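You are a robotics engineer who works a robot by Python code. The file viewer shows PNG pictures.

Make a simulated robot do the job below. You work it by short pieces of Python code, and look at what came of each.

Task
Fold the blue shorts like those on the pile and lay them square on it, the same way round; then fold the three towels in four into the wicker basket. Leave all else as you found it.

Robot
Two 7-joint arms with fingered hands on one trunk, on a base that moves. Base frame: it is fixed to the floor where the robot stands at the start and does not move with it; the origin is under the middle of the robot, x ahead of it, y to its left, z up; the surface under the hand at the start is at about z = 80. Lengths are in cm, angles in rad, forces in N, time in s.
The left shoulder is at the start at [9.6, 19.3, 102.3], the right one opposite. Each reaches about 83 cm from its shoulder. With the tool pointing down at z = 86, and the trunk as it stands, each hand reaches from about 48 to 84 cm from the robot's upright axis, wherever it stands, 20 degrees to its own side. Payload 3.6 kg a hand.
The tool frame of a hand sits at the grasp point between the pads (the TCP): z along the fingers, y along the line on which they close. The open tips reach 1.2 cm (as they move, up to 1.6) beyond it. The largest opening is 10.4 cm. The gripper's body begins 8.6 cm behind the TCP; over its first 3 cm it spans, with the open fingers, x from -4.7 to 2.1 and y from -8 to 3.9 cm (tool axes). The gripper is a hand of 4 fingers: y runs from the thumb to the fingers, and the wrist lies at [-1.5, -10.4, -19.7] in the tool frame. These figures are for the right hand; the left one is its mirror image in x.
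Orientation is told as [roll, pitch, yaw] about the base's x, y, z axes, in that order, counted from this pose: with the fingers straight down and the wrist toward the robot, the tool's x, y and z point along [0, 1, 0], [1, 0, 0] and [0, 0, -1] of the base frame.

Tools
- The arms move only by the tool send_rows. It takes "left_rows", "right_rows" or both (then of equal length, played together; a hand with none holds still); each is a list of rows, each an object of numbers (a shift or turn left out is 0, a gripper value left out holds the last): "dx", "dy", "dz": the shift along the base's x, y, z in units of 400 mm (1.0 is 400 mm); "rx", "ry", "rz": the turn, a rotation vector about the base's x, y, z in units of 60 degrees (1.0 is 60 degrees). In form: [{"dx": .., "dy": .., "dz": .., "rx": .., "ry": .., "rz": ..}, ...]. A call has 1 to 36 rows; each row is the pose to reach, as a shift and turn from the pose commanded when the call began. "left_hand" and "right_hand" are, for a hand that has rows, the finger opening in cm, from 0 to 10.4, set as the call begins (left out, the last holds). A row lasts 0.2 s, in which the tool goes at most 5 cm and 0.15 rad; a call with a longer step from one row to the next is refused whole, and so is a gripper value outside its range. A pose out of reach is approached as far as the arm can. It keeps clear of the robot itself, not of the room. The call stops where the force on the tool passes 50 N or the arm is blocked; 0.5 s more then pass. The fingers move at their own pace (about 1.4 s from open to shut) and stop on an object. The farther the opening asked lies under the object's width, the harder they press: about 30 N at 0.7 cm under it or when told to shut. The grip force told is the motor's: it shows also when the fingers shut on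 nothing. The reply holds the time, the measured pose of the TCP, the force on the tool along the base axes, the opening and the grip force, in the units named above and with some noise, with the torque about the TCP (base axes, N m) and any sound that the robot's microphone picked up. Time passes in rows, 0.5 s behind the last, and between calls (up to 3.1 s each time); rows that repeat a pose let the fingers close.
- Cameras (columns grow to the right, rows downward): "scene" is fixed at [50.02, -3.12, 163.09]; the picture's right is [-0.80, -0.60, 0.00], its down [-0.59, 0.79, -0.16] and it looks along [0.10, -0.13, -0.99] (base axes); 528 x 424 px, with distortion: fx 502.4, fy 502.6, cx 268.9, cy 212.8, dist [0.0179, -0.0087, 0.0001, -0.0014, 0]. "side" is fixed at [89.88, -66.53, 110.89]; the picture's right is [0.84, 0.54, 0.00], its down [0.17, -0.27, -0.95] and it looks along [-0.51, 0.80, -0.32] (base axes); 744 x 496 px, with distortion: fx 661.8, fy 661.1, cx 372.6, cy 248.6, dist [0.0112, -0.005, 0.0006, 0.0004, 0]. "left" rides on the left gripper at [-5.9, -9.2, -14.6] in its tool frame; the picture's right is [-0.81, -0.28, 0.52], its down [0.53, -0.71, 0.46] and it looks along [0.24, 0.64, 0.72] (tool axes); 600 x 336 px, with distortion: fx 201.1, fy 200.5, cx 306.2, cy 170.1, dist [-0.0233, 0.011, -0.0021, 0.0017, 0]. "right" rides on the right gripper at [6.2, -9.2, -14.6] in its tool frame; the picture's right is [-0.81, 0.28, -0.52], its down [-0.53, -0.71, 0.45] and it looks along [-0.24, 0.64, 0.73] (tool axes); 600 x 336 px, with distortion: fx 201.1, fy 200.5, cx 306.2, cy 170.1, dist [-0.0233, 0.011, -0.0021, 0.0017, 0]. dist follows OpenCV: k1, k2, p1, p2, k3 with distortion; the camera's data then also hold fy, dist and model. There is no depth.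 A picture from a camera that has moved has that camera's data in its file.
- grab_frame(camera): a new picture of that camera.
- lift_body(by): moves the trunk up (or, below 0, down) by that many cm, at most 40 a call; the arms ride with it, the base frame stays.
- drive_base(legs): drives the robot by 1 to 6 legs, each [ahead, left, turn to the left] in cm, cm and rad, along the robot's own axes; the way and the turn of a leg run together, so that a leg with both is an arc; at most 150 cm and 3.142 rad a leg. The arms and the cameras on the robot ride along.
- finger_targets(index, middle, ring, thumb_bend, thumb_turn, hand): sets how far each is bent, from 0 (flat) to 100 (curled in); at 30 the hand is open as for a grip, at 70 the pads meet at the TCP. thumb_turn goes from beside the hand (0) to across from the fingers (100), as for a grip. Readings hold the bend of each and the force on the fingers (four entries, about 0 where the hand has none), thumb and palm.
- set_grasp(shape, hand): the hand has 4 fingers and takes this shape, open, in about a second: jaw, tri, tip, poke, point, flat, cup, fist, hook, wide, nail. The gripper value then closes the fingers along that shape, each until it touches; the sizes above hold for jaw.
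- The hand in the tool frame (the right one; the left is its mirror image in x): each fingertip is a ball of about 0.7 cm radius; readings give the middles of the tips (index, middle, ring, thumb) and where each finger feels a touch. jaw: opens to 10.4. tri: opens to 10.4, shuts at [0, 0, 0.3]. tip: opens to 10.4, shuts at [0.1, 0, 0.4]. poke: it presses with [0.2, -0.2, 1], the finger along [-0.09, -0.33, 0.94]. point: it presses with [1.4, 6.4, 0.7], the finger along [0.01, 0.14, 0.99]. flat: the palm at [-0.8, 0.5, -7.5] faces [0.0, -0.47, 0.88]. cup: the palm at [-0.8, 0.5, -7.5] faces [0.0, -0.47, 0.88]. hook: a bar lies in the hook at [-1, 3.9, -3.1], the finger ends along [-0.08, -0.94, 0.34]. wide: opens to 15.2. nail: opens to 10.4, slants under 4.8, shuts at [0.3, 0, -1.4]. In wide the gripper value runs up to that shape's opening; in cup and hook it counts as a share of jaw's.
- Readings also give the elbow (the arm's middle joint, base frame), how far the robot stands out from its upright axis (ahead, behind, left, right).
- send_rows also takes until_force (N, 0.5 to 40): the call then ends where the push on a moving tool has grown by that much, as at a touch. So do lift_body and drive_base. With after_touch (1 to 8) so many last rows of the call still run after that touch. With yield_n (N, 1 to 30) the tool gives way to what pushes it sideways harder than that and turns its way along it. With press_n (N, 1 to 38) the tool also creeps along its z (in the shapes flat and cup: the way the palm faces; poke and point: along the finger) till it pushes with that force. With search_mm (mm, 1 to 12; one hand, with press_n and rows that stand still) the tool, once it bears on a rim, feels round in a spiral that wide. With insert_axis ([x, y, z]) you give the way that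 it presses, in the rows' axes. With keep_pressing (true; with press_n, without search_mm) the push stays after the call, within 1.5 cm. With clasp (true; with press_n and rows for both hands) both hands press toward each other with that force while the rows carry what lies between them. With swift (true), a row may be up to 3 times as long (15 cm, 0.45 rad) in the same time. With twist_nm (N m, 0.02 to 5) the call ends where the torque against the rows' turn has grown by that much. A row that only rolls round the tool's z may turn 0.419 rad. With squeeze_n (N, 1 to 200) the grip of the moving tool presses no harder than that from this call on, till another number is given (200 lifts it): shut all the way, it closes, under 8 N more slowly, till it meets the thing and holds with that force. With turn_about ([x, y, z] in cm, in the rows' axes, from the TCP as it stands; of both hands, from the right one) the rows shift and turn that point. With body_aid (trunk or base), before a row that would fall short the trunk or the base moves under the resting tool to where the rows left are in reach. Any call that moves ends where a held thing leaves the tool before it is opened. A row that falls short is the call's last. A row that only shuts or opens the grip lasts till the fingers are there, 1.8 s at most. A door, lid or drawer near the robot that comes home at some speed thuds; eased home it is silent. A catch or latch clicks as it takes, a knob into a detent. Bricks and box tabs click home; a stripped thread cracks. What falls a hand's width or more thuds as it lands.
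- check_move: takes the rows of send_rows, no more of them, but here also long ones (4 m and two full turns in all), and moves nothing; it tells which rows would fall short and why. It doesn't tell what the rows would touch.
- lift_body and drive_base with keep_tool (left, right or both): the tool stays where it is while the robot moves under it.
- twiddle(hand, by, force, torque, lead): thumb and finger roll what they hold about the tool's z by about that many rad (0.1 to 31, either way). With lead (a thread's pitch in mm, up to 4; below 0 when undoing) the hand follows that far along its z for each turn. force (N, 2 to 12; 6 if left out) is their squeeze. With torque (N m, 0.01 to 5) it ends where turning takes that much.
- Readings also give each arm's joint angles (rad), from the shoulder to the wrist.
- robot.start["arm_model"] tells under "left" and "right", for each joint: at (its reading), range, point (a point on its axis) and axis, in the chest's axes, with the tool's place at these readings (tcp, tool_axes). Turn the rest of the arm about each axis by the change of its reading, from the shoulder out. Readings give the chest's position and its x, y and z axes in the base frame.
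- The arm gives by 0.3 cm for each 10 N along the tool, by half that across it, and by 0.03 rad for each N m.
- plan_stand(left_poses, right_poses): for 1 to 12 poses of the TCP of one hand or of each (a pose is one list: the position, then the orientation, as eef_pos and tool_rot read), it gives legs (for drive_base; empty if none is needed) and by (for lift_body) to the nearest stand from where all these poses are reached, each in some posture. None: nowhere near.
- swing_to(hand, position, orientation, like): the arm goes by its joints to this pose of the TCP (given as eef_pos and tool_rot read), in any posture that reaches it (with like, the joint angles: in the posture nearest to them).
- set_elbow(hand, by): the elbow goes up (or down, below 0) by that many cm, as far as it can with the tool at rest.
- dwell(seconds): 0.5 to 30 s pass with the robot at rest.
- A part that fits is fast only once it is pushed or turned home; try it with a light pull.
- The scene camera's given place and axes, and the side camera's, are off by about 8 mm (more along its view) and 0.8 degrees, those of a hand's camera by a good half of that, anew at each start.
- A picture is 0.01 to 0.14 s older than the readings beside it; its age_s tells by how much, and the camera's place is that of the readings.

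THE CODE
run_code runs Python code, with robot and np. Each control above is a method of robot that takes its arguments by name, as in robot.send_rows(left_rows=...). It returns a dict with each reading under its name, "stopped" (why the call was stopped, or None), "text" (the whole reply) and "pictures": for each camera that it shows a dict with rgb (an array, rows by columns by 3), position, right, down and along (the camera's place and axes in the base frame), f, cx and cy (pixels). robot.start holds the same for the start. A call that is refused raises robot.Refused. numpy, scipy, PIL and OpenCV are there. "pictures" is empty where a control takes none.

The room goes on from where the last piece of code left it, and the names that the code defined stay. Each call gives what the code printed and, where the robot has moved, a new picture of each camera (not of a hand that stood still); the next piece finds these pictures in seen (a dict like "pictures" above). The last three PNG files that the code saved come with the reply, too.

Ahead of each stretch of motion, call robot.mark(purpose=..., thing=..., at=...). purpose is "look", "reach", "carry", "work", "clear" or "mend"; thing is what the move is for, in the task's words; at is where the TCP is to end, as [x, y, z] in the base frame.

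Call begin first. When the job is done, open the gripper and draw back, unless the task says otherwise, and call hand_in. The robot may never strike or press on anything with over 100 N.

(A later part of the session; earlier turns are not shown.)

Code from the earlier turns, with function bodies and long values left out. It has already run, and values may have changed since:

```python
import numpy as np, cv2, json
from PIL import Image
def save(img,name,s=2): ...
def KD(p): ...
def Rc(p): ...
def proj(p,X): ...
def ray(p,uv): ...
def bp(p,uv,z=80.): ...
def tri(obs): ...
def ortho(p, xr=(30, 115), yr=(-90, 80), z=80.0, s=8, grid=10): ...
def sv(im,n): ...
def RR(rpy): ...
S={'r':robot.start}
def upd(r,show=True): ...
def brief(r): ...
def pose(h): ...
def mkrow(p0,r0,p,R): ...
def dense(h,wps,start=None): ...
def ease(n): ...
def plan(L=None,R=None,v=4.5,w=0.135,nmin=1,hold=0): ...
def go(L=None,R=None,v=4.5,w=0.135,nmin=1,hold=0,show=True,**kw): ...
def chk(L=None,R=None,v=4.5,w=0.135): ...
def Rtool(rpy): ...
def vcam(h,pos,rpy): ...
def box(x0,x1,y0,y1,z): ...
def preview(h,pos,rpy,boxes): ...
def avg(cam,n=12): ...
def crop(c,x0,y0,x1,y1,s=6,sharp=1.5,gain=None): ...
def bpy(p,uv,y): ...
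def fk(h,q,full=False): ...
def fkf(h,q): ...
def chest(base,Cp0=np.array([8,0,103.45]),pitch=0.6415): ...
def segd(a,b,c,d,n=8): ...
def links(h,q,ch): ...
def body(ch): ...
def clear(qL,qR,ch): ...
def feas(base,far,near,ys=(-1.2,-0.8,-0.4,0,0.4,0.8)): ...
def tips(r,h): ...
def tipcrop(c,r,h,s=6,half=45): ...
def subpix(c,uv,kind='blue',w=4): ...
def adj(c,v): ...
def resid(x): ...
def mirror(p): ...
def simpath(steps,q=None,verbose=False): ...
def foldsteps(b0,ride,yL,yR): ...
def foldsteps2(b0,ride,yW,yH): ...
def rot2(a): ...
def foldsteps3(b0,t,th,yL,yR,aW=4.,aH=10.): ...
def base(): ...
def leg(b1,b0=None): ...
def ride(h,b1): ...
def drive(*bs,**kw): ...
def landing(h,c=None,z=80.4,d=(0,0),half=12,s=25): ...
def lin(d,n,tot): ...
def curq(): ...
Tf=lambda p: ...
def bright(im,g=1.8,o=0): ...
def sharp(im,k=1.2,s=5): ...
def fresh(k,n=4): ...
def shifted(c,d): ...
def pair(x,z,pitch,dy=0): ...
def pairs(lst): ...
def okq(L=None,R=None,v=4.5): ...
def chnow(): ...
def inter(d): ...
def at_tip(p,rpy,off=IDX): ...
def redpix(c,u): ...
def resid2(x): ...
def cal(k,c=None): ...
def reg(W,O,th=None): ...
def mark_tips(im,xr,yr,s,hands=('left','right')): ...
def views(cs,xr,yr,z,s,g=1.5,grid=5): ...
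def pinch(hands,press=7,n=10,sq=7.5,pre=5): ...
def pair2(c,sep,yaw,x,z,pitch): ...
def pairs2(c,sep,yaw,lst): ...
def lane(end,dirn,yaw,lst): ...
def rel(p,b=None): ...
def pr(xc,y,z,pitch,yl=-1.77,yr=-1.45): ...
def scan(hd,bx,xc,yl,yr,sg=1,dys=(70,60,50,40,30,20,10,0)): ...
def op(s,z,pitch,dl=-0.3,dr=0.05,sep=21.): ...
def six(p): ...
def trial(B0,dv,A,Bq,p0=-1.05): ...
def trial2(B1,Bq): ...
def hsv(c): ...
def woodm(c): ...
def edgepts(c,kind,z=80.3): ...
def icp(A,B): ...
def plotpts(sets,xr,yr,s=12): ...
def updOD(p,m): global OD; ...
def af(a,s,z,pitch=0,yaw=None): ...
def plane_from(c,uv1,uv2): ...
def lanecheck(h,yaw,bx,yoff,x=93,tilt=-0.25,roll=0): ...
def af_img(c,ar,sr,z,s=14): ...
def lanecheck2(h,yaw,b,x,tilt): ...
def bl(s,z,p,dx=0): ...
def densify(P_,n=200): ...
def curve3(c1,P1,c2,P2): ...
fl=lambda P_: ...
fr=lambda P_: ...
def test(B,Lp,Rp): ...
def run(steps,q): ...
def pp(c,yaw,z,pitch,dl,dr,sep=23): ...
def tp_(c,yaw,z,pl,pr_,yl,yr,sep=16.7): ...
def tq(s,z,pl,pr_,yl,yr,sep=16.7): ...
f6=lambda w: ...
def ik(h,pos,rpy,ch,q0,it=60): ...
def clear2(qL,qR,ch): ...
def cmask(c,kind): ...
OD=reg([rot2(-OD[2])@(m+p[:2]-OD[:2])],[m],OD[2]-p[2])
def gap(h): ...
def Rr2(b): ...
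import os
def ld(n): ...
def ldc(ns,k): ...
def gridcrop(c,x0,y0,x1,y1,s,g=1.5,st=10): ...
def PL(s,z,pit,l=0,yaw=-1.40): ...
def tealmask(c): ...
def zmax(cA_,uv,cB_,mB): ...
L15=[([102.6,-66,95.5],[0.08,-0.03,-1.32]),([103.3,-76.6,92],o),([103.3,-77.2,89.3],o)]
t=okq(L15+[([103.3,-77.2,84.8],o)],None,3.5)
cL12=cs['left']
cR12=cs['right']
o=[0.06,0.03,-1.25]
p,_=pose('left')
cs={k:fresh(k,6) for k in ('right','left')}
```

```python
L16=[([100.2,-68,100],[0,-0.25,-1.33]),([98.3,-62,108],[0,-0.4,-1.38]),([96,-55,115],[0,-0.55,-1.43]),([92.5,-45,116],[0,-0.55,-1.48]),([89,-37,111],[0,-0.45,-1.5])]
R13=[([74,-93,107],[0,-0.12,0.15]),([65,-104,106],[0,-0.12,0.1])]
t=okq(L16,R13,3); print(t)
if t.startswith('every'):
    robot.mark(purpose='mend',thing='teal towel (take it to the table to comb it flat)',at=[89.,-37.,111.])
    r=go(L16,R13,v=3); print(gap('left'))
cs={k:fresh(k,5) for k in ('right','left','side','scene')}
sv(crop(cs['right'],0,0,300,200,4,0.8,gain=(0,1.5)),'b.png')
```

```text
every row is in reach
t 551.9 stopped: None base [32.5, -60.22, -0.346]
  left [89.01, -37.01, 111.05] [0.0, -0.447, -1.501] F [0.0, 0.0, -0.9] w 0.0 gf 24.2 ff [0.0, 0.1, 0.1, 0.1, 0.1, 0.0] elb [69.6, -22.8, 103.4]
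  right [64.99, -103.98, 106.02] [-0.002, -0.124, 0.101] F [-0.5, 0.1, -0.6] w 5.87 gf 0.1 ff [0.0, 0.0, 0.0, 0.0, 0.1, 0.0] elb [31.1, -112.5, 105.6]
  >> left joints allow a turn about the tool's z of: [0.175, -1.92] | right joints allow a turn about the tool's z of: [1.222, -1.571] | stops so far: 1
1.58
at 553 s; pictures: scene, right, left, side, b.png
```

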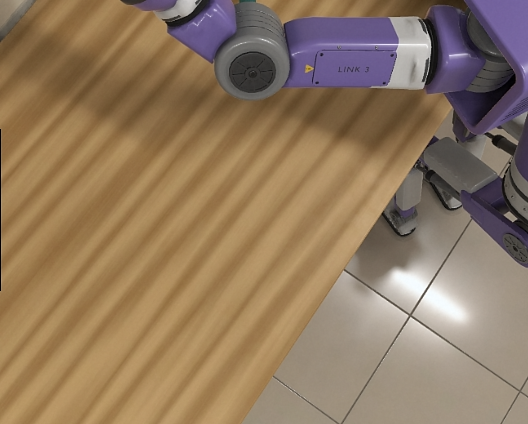

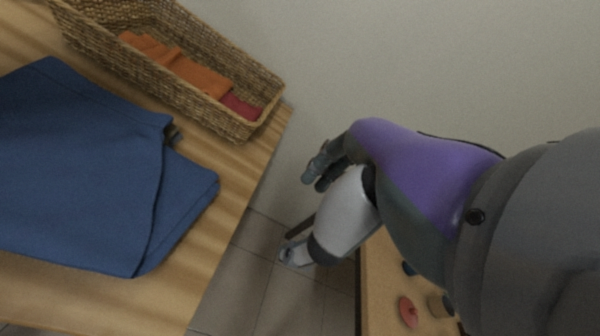

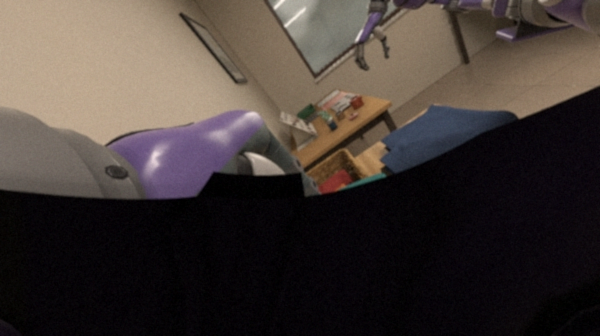

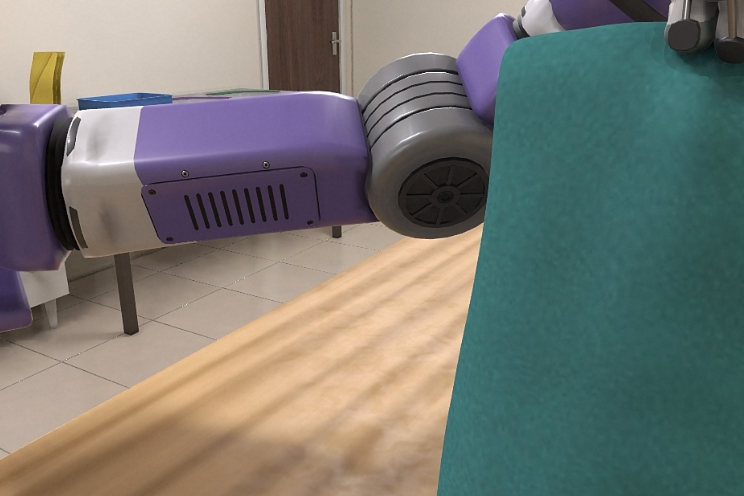

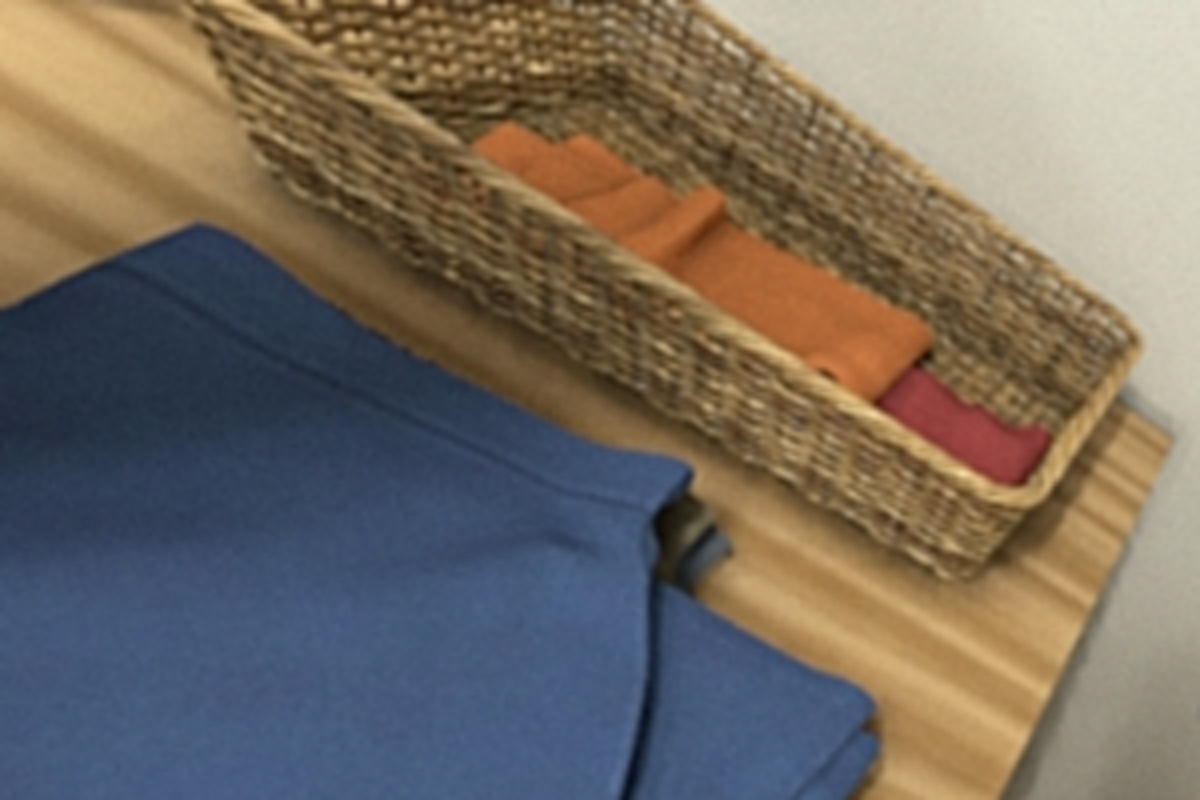

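```python
L17=[([88.2,-32,106],[0,-0.38,-1.42]),([86.8,-25,99.5],[0,-0.28,-1.37]),([85.3,-18,92],[0,-0.15,-1.36]),([84,-12,86.5],[0,-0.05,-1.36]),([82.8,-6.5,84],[0,0.0,-1.36])]
t=okq(L17,None,2.5); print(t)
if t.startswith('every'):
    robot.mark(purpose='mend',thing='teal towel (comb it flat on the table)',at=[82.8,-6.5,84.])
    r=go(L17,v=2.5); print(gap('left'))
cs={k:fresh(k,5) for k in ('left','side','scene')}
sv(crop(cs['left'],150,20,500,300,3,0.8,gain=(0,1.4)),'a.png'); sv(crop(cs['side'],370,150,744,496,3,0.8),'b.png')
```

```text
every row is in reach
t 559.5 stopped: None base [32.5, -60.22, -0.346]
  left [82.78, -6.56, 84.02] [0.0, -0.004, -1.361] F [-0.6, 0.0, 0.1] w 0.0 gf 24.4 ff [0.0, 0.0, 0.1, 0.0, 0.1, 0.1] elb [63.9, -18.4, 101.7]
  right [65.0, -104.0, 106.02] [-0.002, -0.124, 0.101] F [-1.0, 0.1, -0.3] w 5.87 gf 0.0 ff [0.0, 0.0, 0.1, 0.0, 0.0, 0.0] elb [31.1, -112.5, 105.6]
  >> left joints allow a turn about the tool's z of: [0.0, 0.0] | stops so far: 1
1.51
at 560 s; pictures: scene, left, side, a.png, b.png
```

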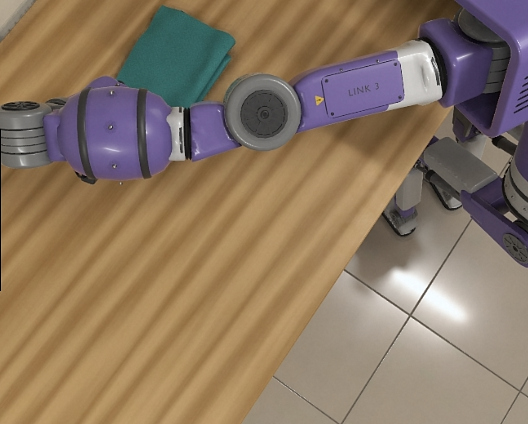

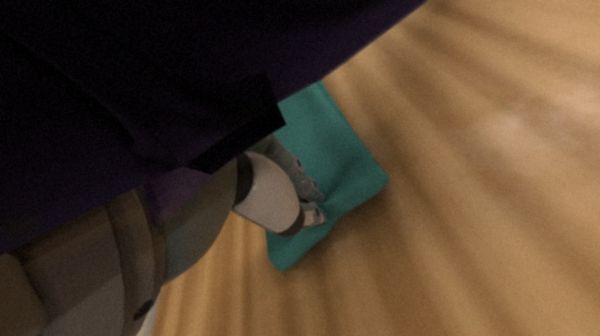

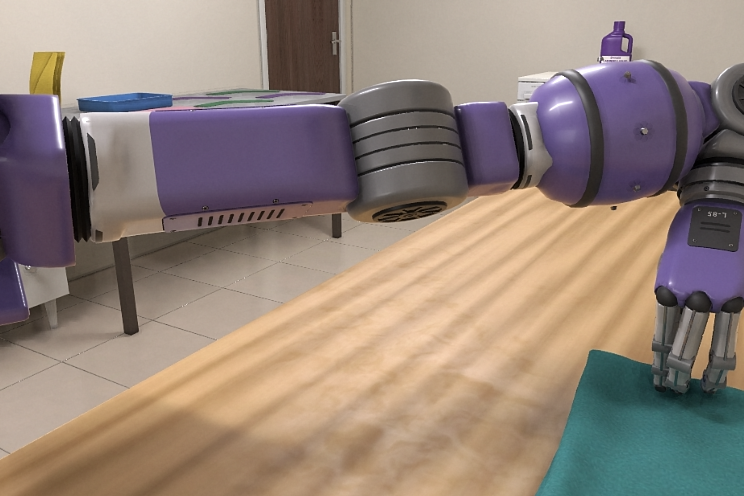

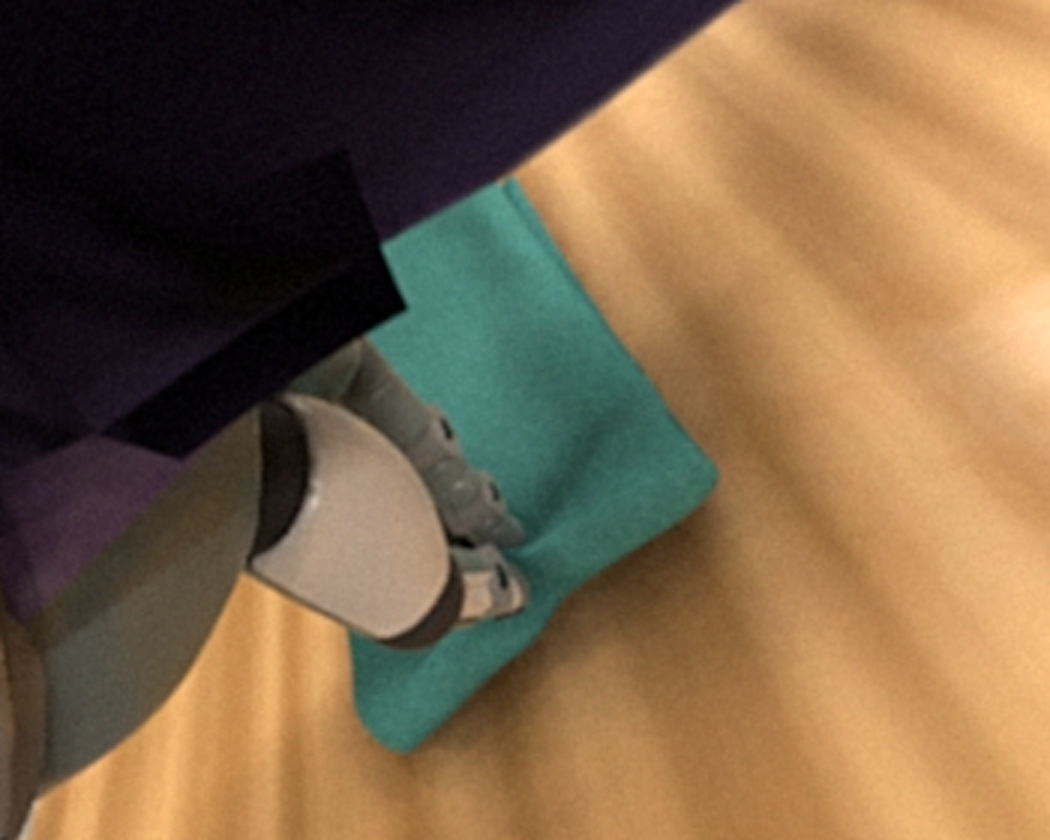

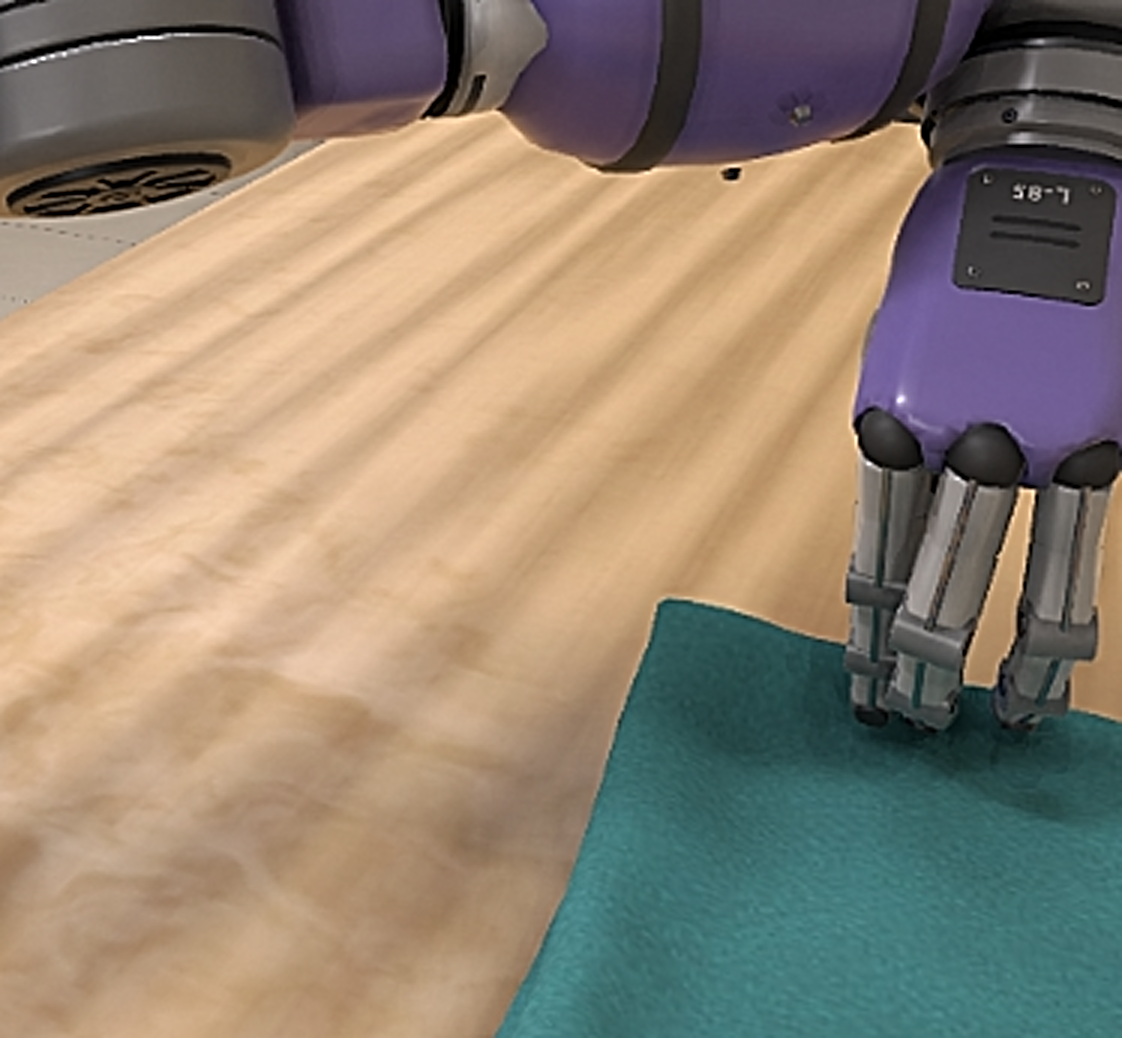

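```python
sc1=fresh('scene',10)
sv(gridcrop(sc1,100,0,260,120,8,1.5),'a.png')
sv(views([sc1],(70,100),(-42,-2),82,24,1.5),'b.png')
print(OD)
```

```text
[-0.6066966  -1.80309861  0.10154479]
at 560 s; pictures: a.png, b.png
```

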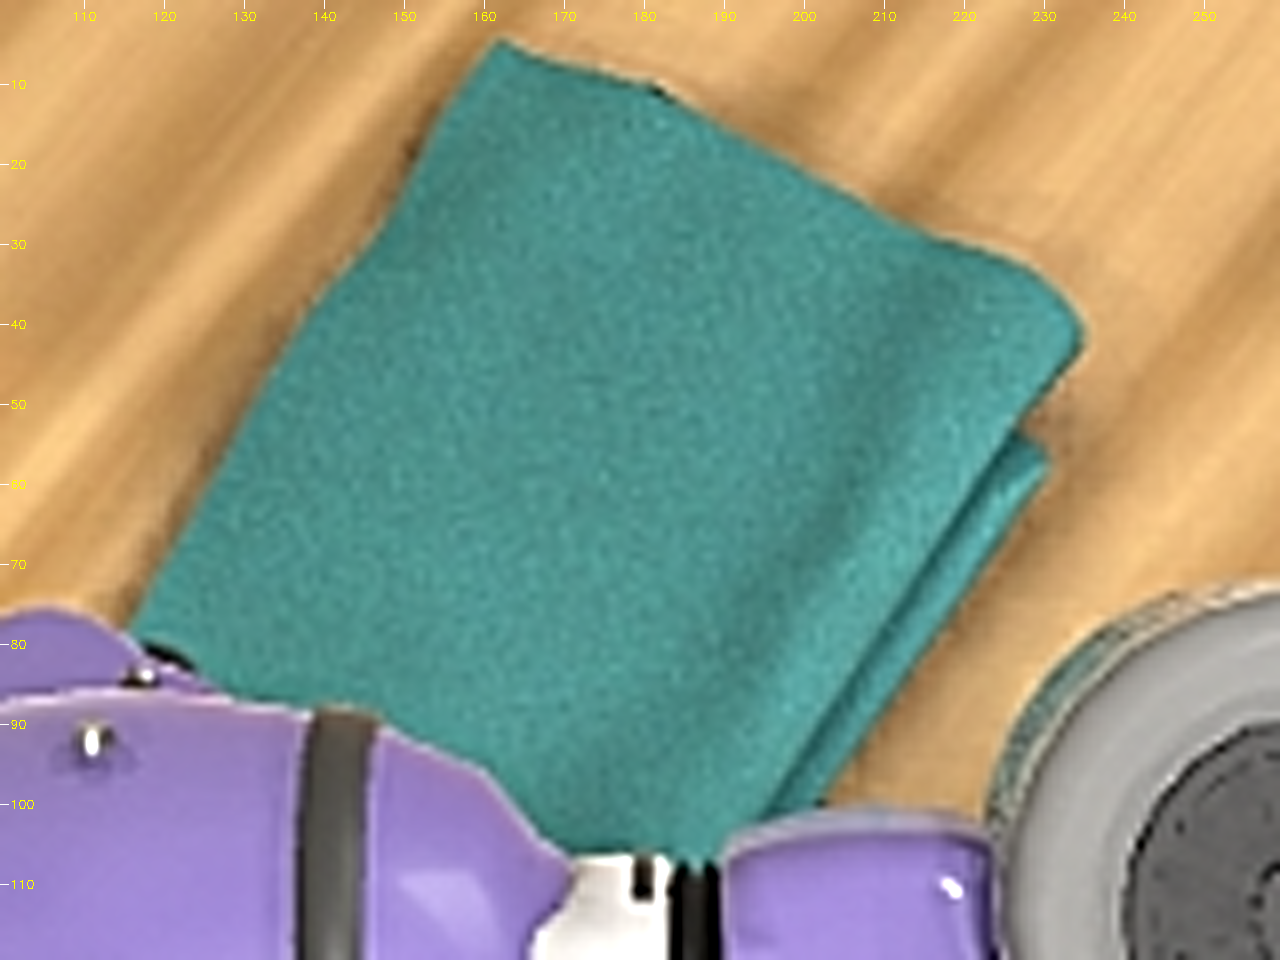

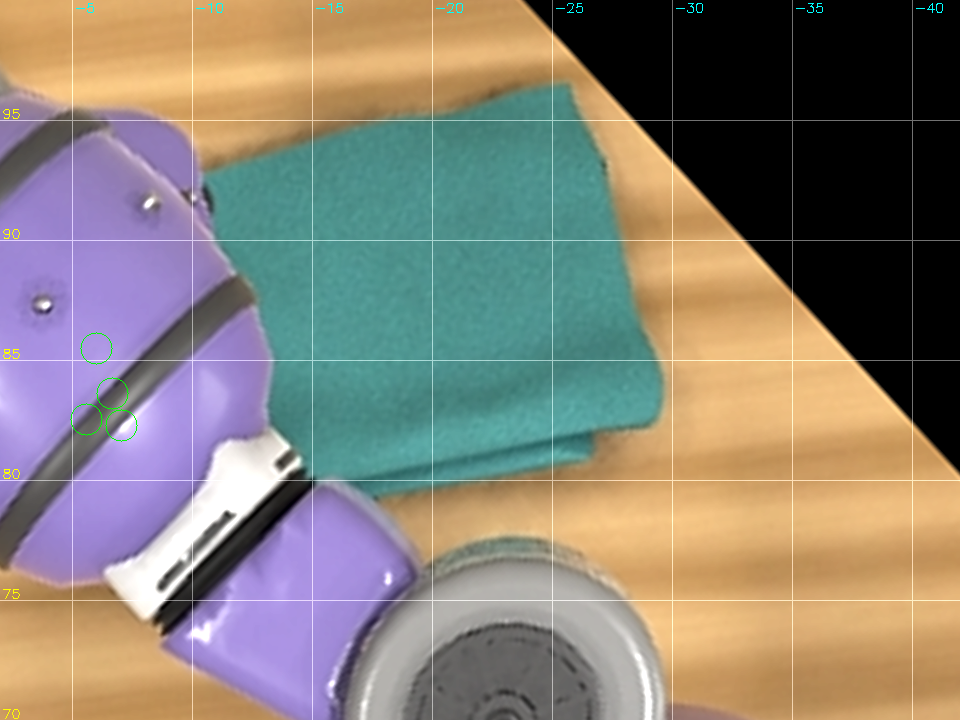

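```python
R14=[([78,-88,104],[0,-0.1,0.2]),([90,-72,98],[0,-0.06,0.35]),([96.5,-66,92],[0,-0.03,0.4])]
t=okq(None,R14,4.2); print(t)
if t.startswith('every'):
    robot.mark(purpose='mend',thing='orange towel (brush its top layer flat)',at=[96.5,-66.,92.])
    r=go(None,R14,v=4.2)
    cR13=fresh('right',8)
    sv(gridcrop(cR13,120,90,380,320,5,1.8),'a.png')
    sv(views([cR13],(84,114),(-84,-46),82.5,24,1.8),'b.png')
```

```text
every row is in reach
t 563.1 stopped: None base [32.5, -60.22, -0.346]
  left [82.77, -6.57, 84.02] [-0.002, 0.0, -1.361] F [0.1, -0.4, 0.2] w 0.0 gf 23.5 ff [0.0, 0.0, 0.1, 0.0, 0.1, 0.0] elb [63.8, -18.3, 101.6]
  right [96.52, -65.91, 91.93] [0.002, -0.024, 0.398] F [-0.1, 0.5, -0.6] w 5.87 gf 0.1 ff [0.1, 0.0, 0.0, 0.0, 0.0, 0.0] elb [64.9, -89.59, 106.8]
  >> right joints allow a turn about the tool's z of: [1.047, -0.698] | stops so far: 1
at 563 s; pictures: scene, right, side, a.png, b.png
```

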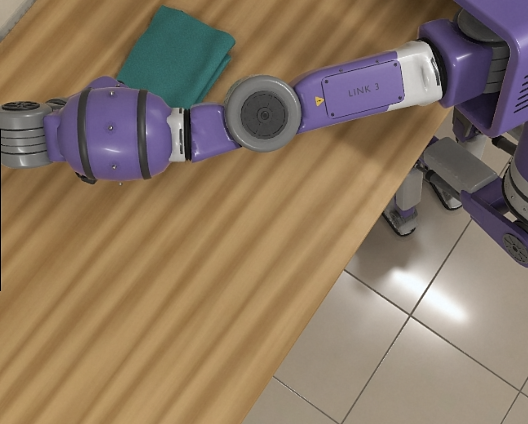

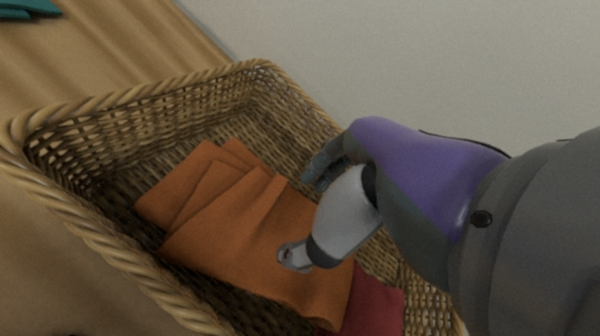

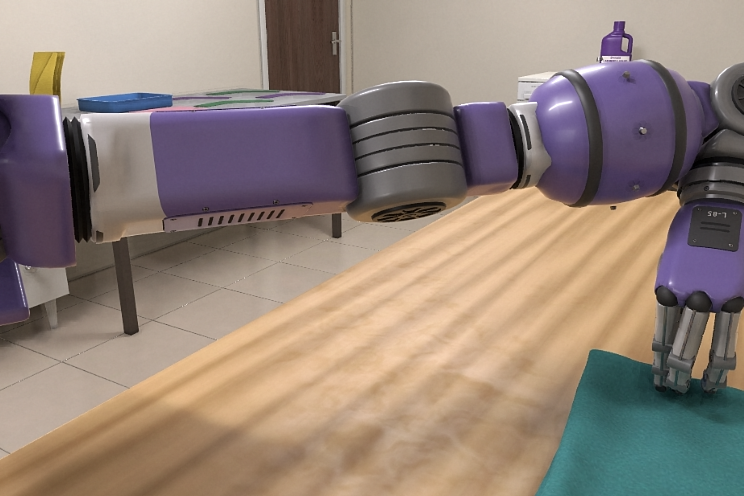

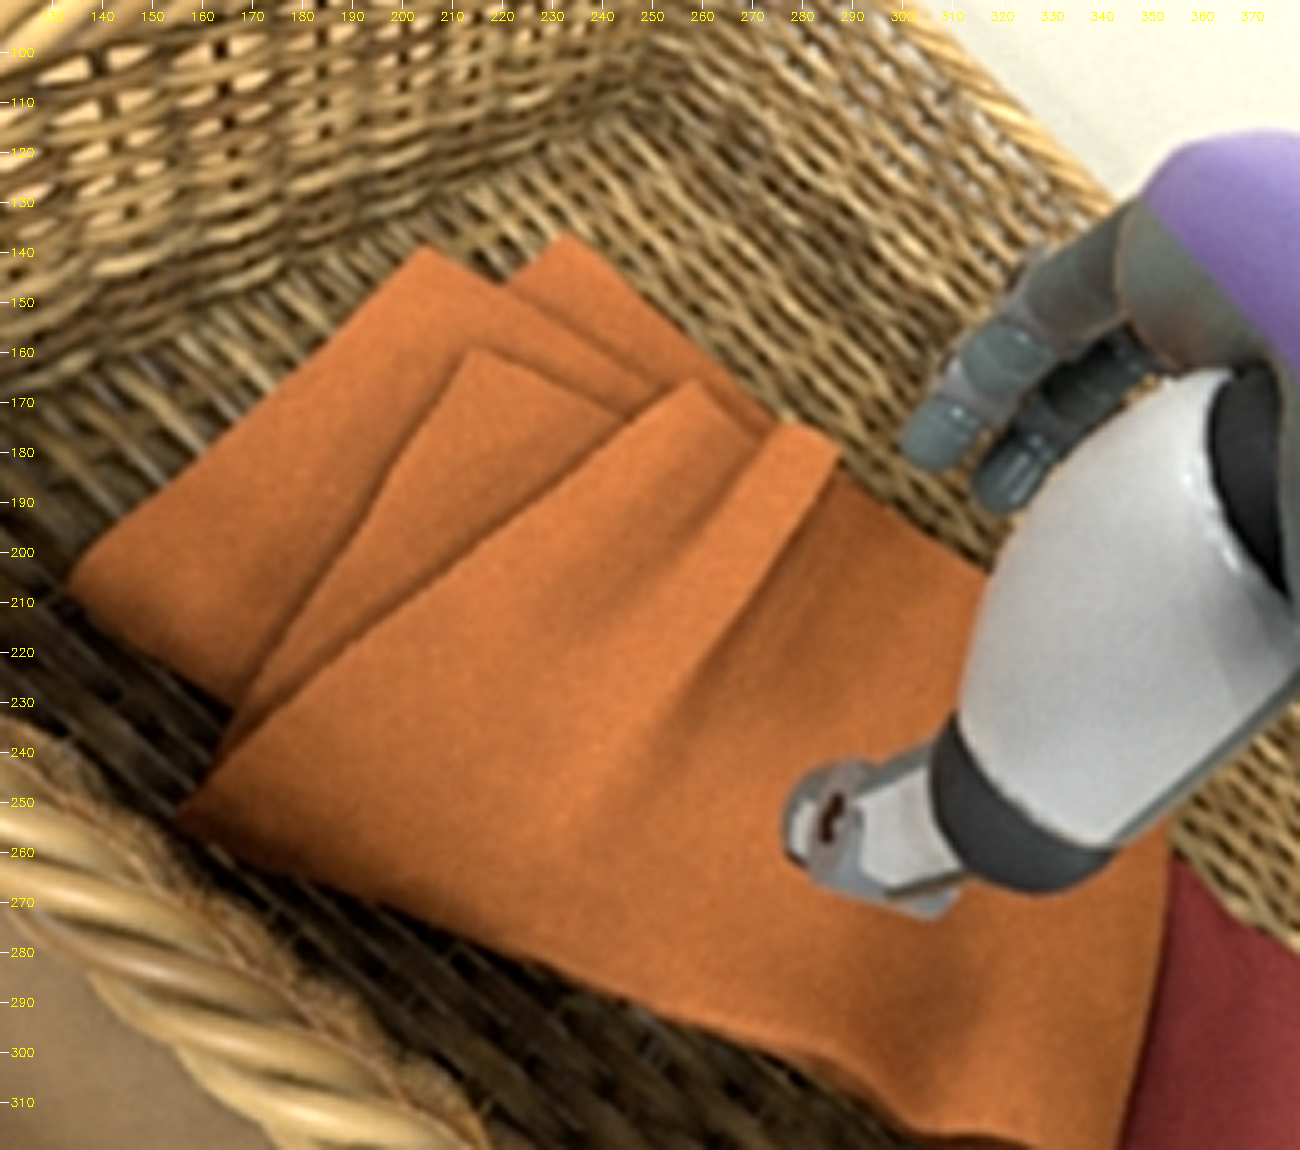

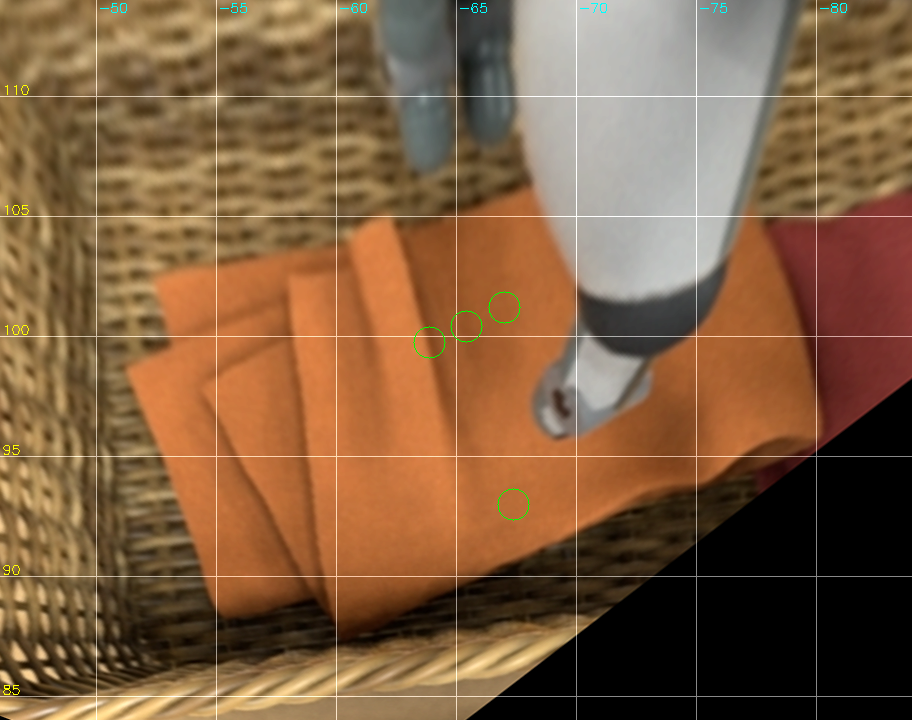

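```python
fs=sorted(os.listdir('pics'))
sids=sorted([(int(f.split('_')[0]),f[:-5]) for f in fs if f.endswith('.json') and 'scene' in f])
out=[];prev=None
for i,n in sids:
    if not 850<i<1160: continue
    a=np.array(Image.open('pics/'+n+'.png').convert('RGB')).astype(float)
    m=(a[...,0]>a[...,1]*1.55)&(a[...,1]>a[...,2]*1.3)&(a[...,0]>110)
    if prev is None or (m^prev).sum()>1500: out.append((n,int(m.sum()))); prev=m
print(out)
ims=[np.array(Image.open('pics/'+n+'.png').convert('RGB')) for n,_ in out[-6:]]
while len(ims)<6: ims.append(ims[-1]*0)
sv(np.vstack([np.hstack(ims[:3]),np.hstack(ims[3:])]),'a.png')
```

```text
[('877_scene', 14668), ('886_scene', 4218), ('913_scene', 3102), ('914_scene', 5199), ('926_scene', 6409), ('942_scene', 12850), ('952_scene', 41074), ('990_scene', 41584), ('1010_scene', 38643), ('1020_scene', 37827), ('1038_scene', 13866), ('1050_scene', 13303), ('1079_scene', 17920), ('1095_scene', 20876), ('1119_scene', 8049), ('1134_scene', 2590), ('1157_scene', 0)]
at 563 s; pictures: a.png
```

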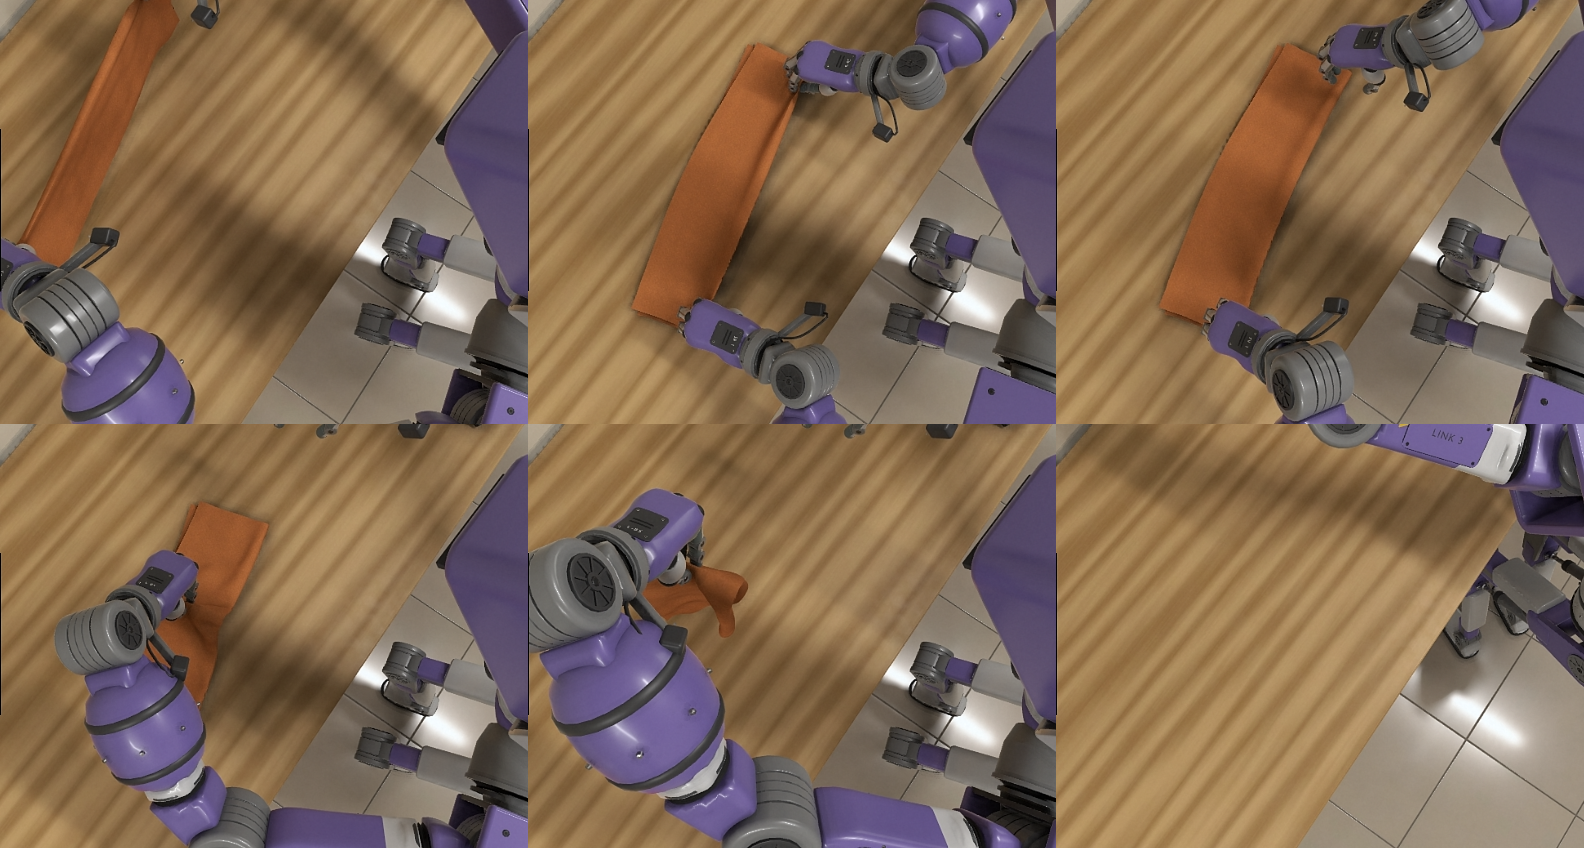

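```python
p,o=pose('left')
o2=[0.03,-0.2,-1.31]
L18=[(p+[0,-0.3,4],o),([86,-22,96],[0,-0.1,-1.35]),([96,-55,98],[0.02,-0.15,-1.33]),([100.5,-74,93],o2),([101,-77,88.5],o2)]
R15=[([92,-74,99],[0,-0.06,0.33]),([78,-89,106],[0,-0.12,0.16])]
t=okq(L18+[([101,-77,83.7],o2)],R15,4.5); print(t,len(plan(L18,R15,4.5)['left_rows']))
if t.startswith('every'):
    robot.mark(purpose='clear',thing='teal towel',at=[float(x) for x in p])
    r=go([(p+[0,0,0.6],o)],nmin=2,left_hand=3.8)
    robot.mark(purpose='mend',thing='orange towel (pinch its fold to refold it)',at=[101.,-77.,83.8])
    r=go(L18,R15,v=4.5)
    print(tips(S['r'],'left').round(1))
    cs={k:fresh(k,6) for k in ('right','left','scene')}
    sv(gridcrop(cs['right'],200,100,310,210,9,1.7),'b.png'); sv(gridcrop(cs['left'],240,90,460,300,4,1.6),'a.png')
    sv(views([cs['scene']],(70,100),(-38,4),82,20,1.5),'c.png')
```

```text
left hand would fall short: row 3, 4, 5 (row 3: joint 1, 6 at its end (1 is at the shoulder); short by 2.4 cm and 0.017 rad; the last pose is in reach with the trunk moved by -5.0 cm; with body_aid the robot looks for a place from 24
at 563 s; pictures: scene, side
```

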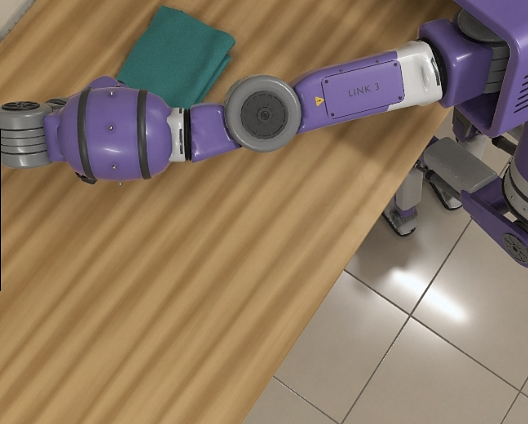

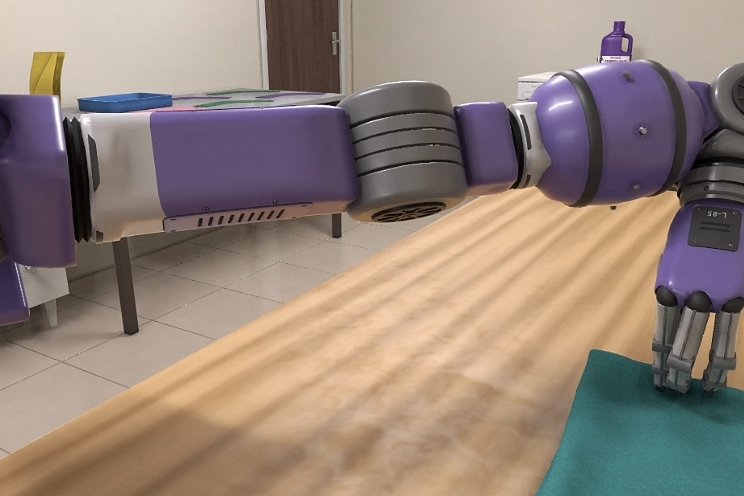

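```python
L18=[(p+[0.4,-2.2,3.2],[0,-0.08,-1.34]),([85,-17,91.5],[0,-0.15,-1.33]),([88,-29,96],[0,-0.18,-1.33]),([96,-55,98],[0.02,-0.18,-1.33]),([100.5,-74,93],o2),([101,-77,88.5],o2)]
t=okq(L18+[([101,-77,83.7],o2)],R15,4.5); print(t,len(plan(L18,R15,4.5)['left_rows']))
if t.startswith('every'):
    robot.mark(purpose='clear',thing='teal towel',at=[float(x) for x in p])
    r=go([(p+[0.05,-0.3,0.5],[0,-0.015,-1.36])],nmin=2,left_hand=3.8)
    robot.mark(purpose='mend',thing='orange towel (pinch its fold to refold it)',at=[101.,-77.,83.8])
    r=go(L18,R15,v=4.5)
    print(tips(S['r'],'left').round(1))
    cs={k:fresh(k,6) for k in ('right','left','scene')}
    sv(gridcrop(cs['right'],200,100,310,210,9,1.7),'b.png'); sv(gridcrop(cs['left'],240,90,460,300,4,1.6),'a.png')
    sv(views([cs['scene']],(70,100),(-38,4),82,20,1.5),'c.png')
```

```text
every row is in reach 21
t 564.0 stopped: None base [32.5, -60.22, -0.346]
  left [82.81, -6.81, 84.49] [-0.002, -0.016, -1.36] F [0.0, 0.1, 0.0] w 3.6 gf 0.1 ff [0.1, 0.1, 0.0, 0.1, 0.0, 0.1] elb [63.9, -18.4, 101.7]
  right [96.52, -65.97, 91.95] [0.002, -0.026, 0.396] F [-0.1, 0.5, -0.9] w 5.87 gf 0.1 ff [0.1, 0.0, 0.0, 0.1, 0.0, 0.0] elb [64.9, -89.7, 106.8]
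  >> left joints allow a turn about the tool's z of: [0.0, 0.0] | stops so far: 1
t 568.7 stopped: None base [32.5, -60.22, -0.346]
  left [100.91, -76.98, 88.48] [0.028, -0.197, -1.309] F [0.0, 0.0, 0.0] w 3.85 gf 0.0 ff [0.0, 0.1, 0.0, 0.1, 0.1, 0.0] elb [78.9, -43.3, 97.2]
  right [77.96, -88.99, 106.01] [0.002, -0.12, 0.164] F [-0.3, 0.2, -0.4] w 5.87 gf 0.1 ff [0.0, 0.0, 0.0, 0.0, 0.0, 0.1] elb [46.5, -109.4, 110.7]
  >> left joints allow a turn about the tool's z of: [0.524, -2.443] | right joints allow a turn about the tool's z of: [1.745, -1.92] | stops so far: 1
[[101.1 -79.7  88.6]
 [102.6 -79.2  88.6]
 [104.2 -78.8  89.1]
 [100.3 -74.5  87.6]]
at 569 s; pictures: scene, right, left, side, b.png, a.png, c.png
```

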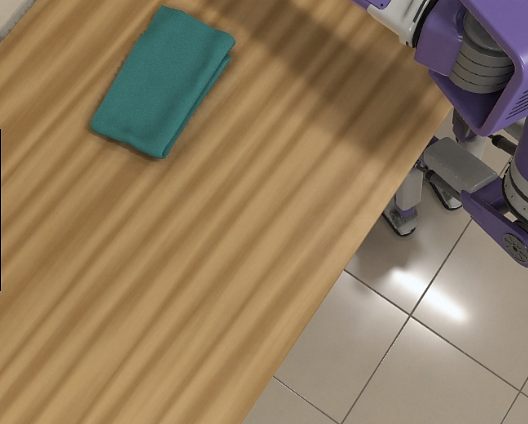

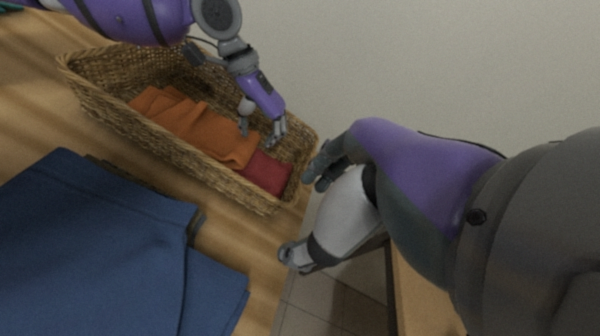

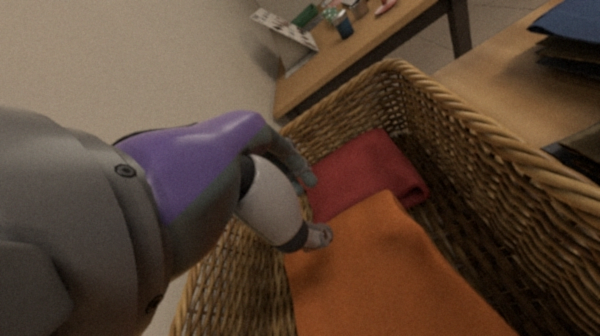

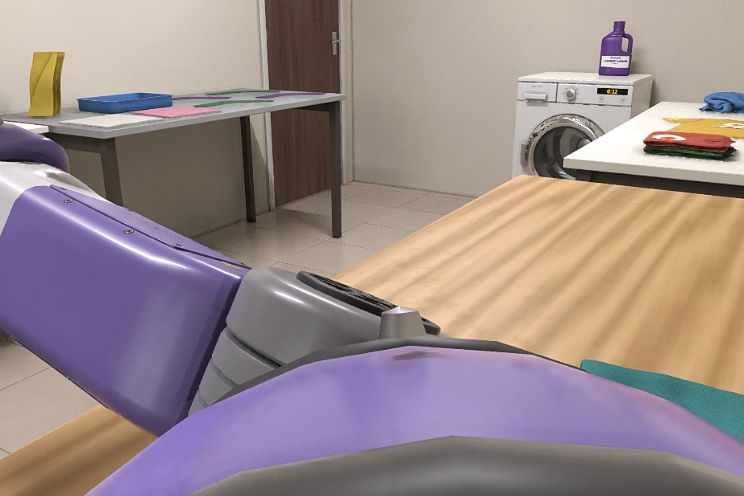

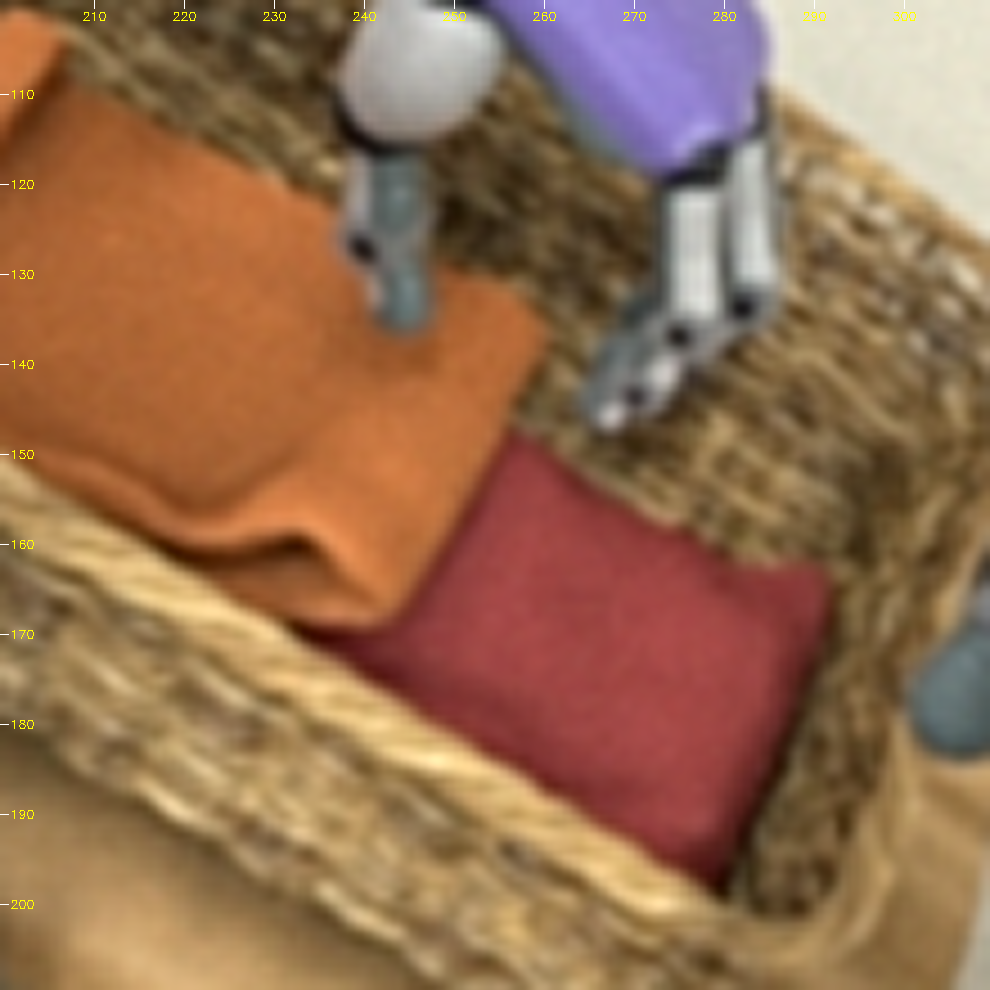

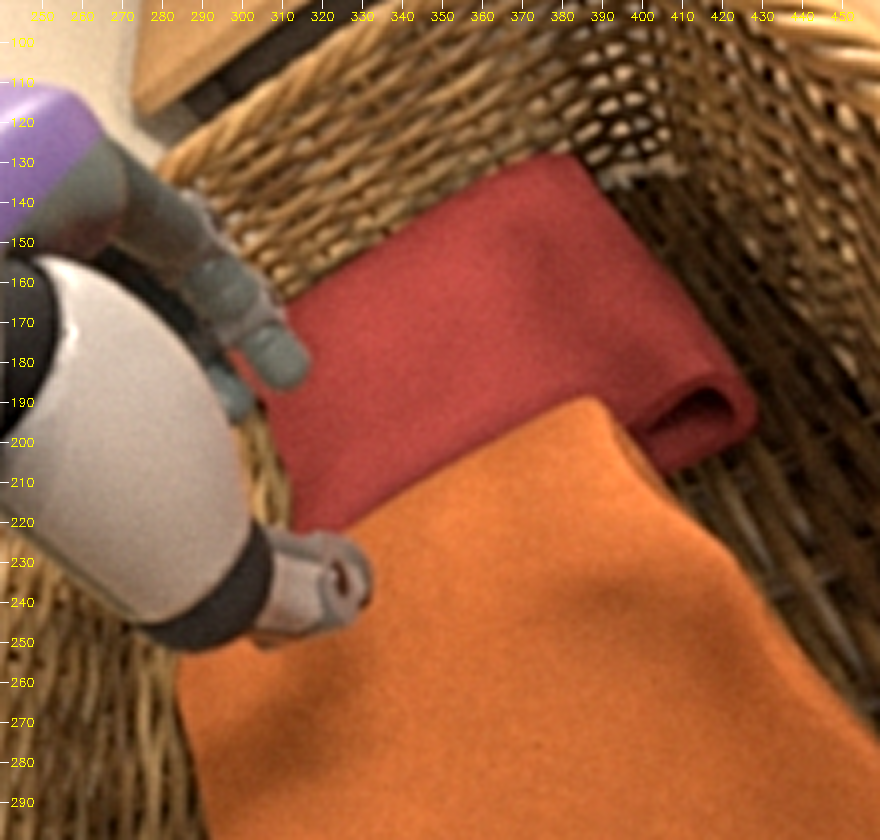

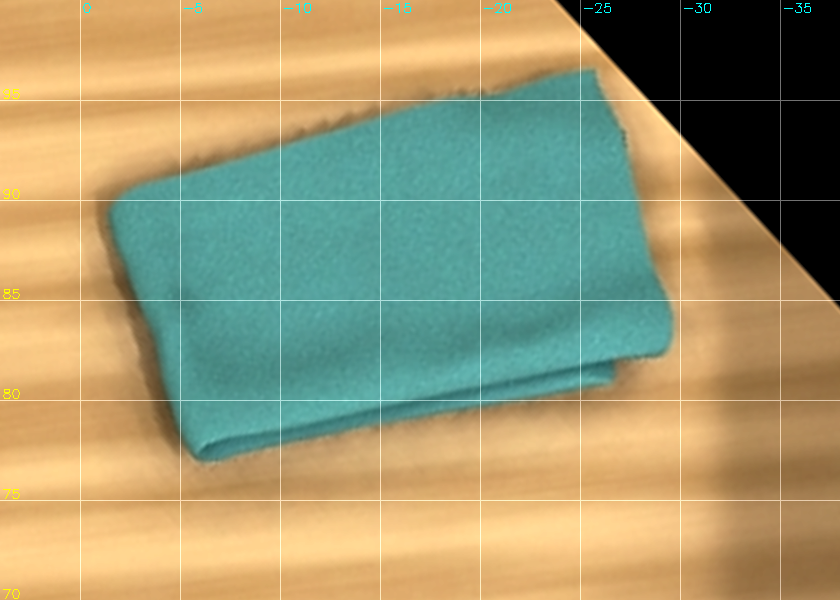

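```python
cL14=cs['left']; cR14=cs['right']; scT=cs['scene']
X,e=tri([(cL14,(388,189)),(cR14,(243,167))]); print(X.round(1),e)
for uv in [(360,202),(340,213),(325,222)]:
    print(uv,[bp(cL14,[uv],z)[0].round(1).tolist() for z in(83.5,84.5,85.5)])
for uv in [(250,158),(254,151),(257,145),(260,137)]:
    print(uv,[bp(cR14,[uv],z)[0].round(1).tolist() for z in(83,84,85)])
```

```text
[ 95.  -79.   84.3] [array([-1.1, -0.5]), array([-0.5,  0.2])]
(360, 202) [[98.1, -79.0, 83.5], [97.8, -78.3, 84.5], [97.4, -77.6, 85.5]]
(340, 213) [[100.5, -78.4, 83.5], [100.0, -77.8, 84.5], [99.5, -77.1, 85.5]]
(325, 222) [[102.4, -77.9, 83.5], [101.8, -77.3, 84.5], [101.2, -76.7, 85.5]]
(250, 158) [[99.7, -78.4, 83.0], [98.8, -78.6, 84.0], [97.9, -78.8, 85.0]]
(254, 151) [[102.4, -77.8, 83.0], [101.4, -78.0, 84.0], [100.4, -78.2, 85.0]]
(257, 145) [[104.7, -77.2, 83.0], [103.7, -77.4, 84.0], [102.6, -77.6, 85.0]]
(260, 137) [[107.9, -76.2, 83.0], [106.7, -76.4, 84.0], [105.6, -76.6, 85.0]]
at 569 s; pictures: none, as the robot has not moved
```

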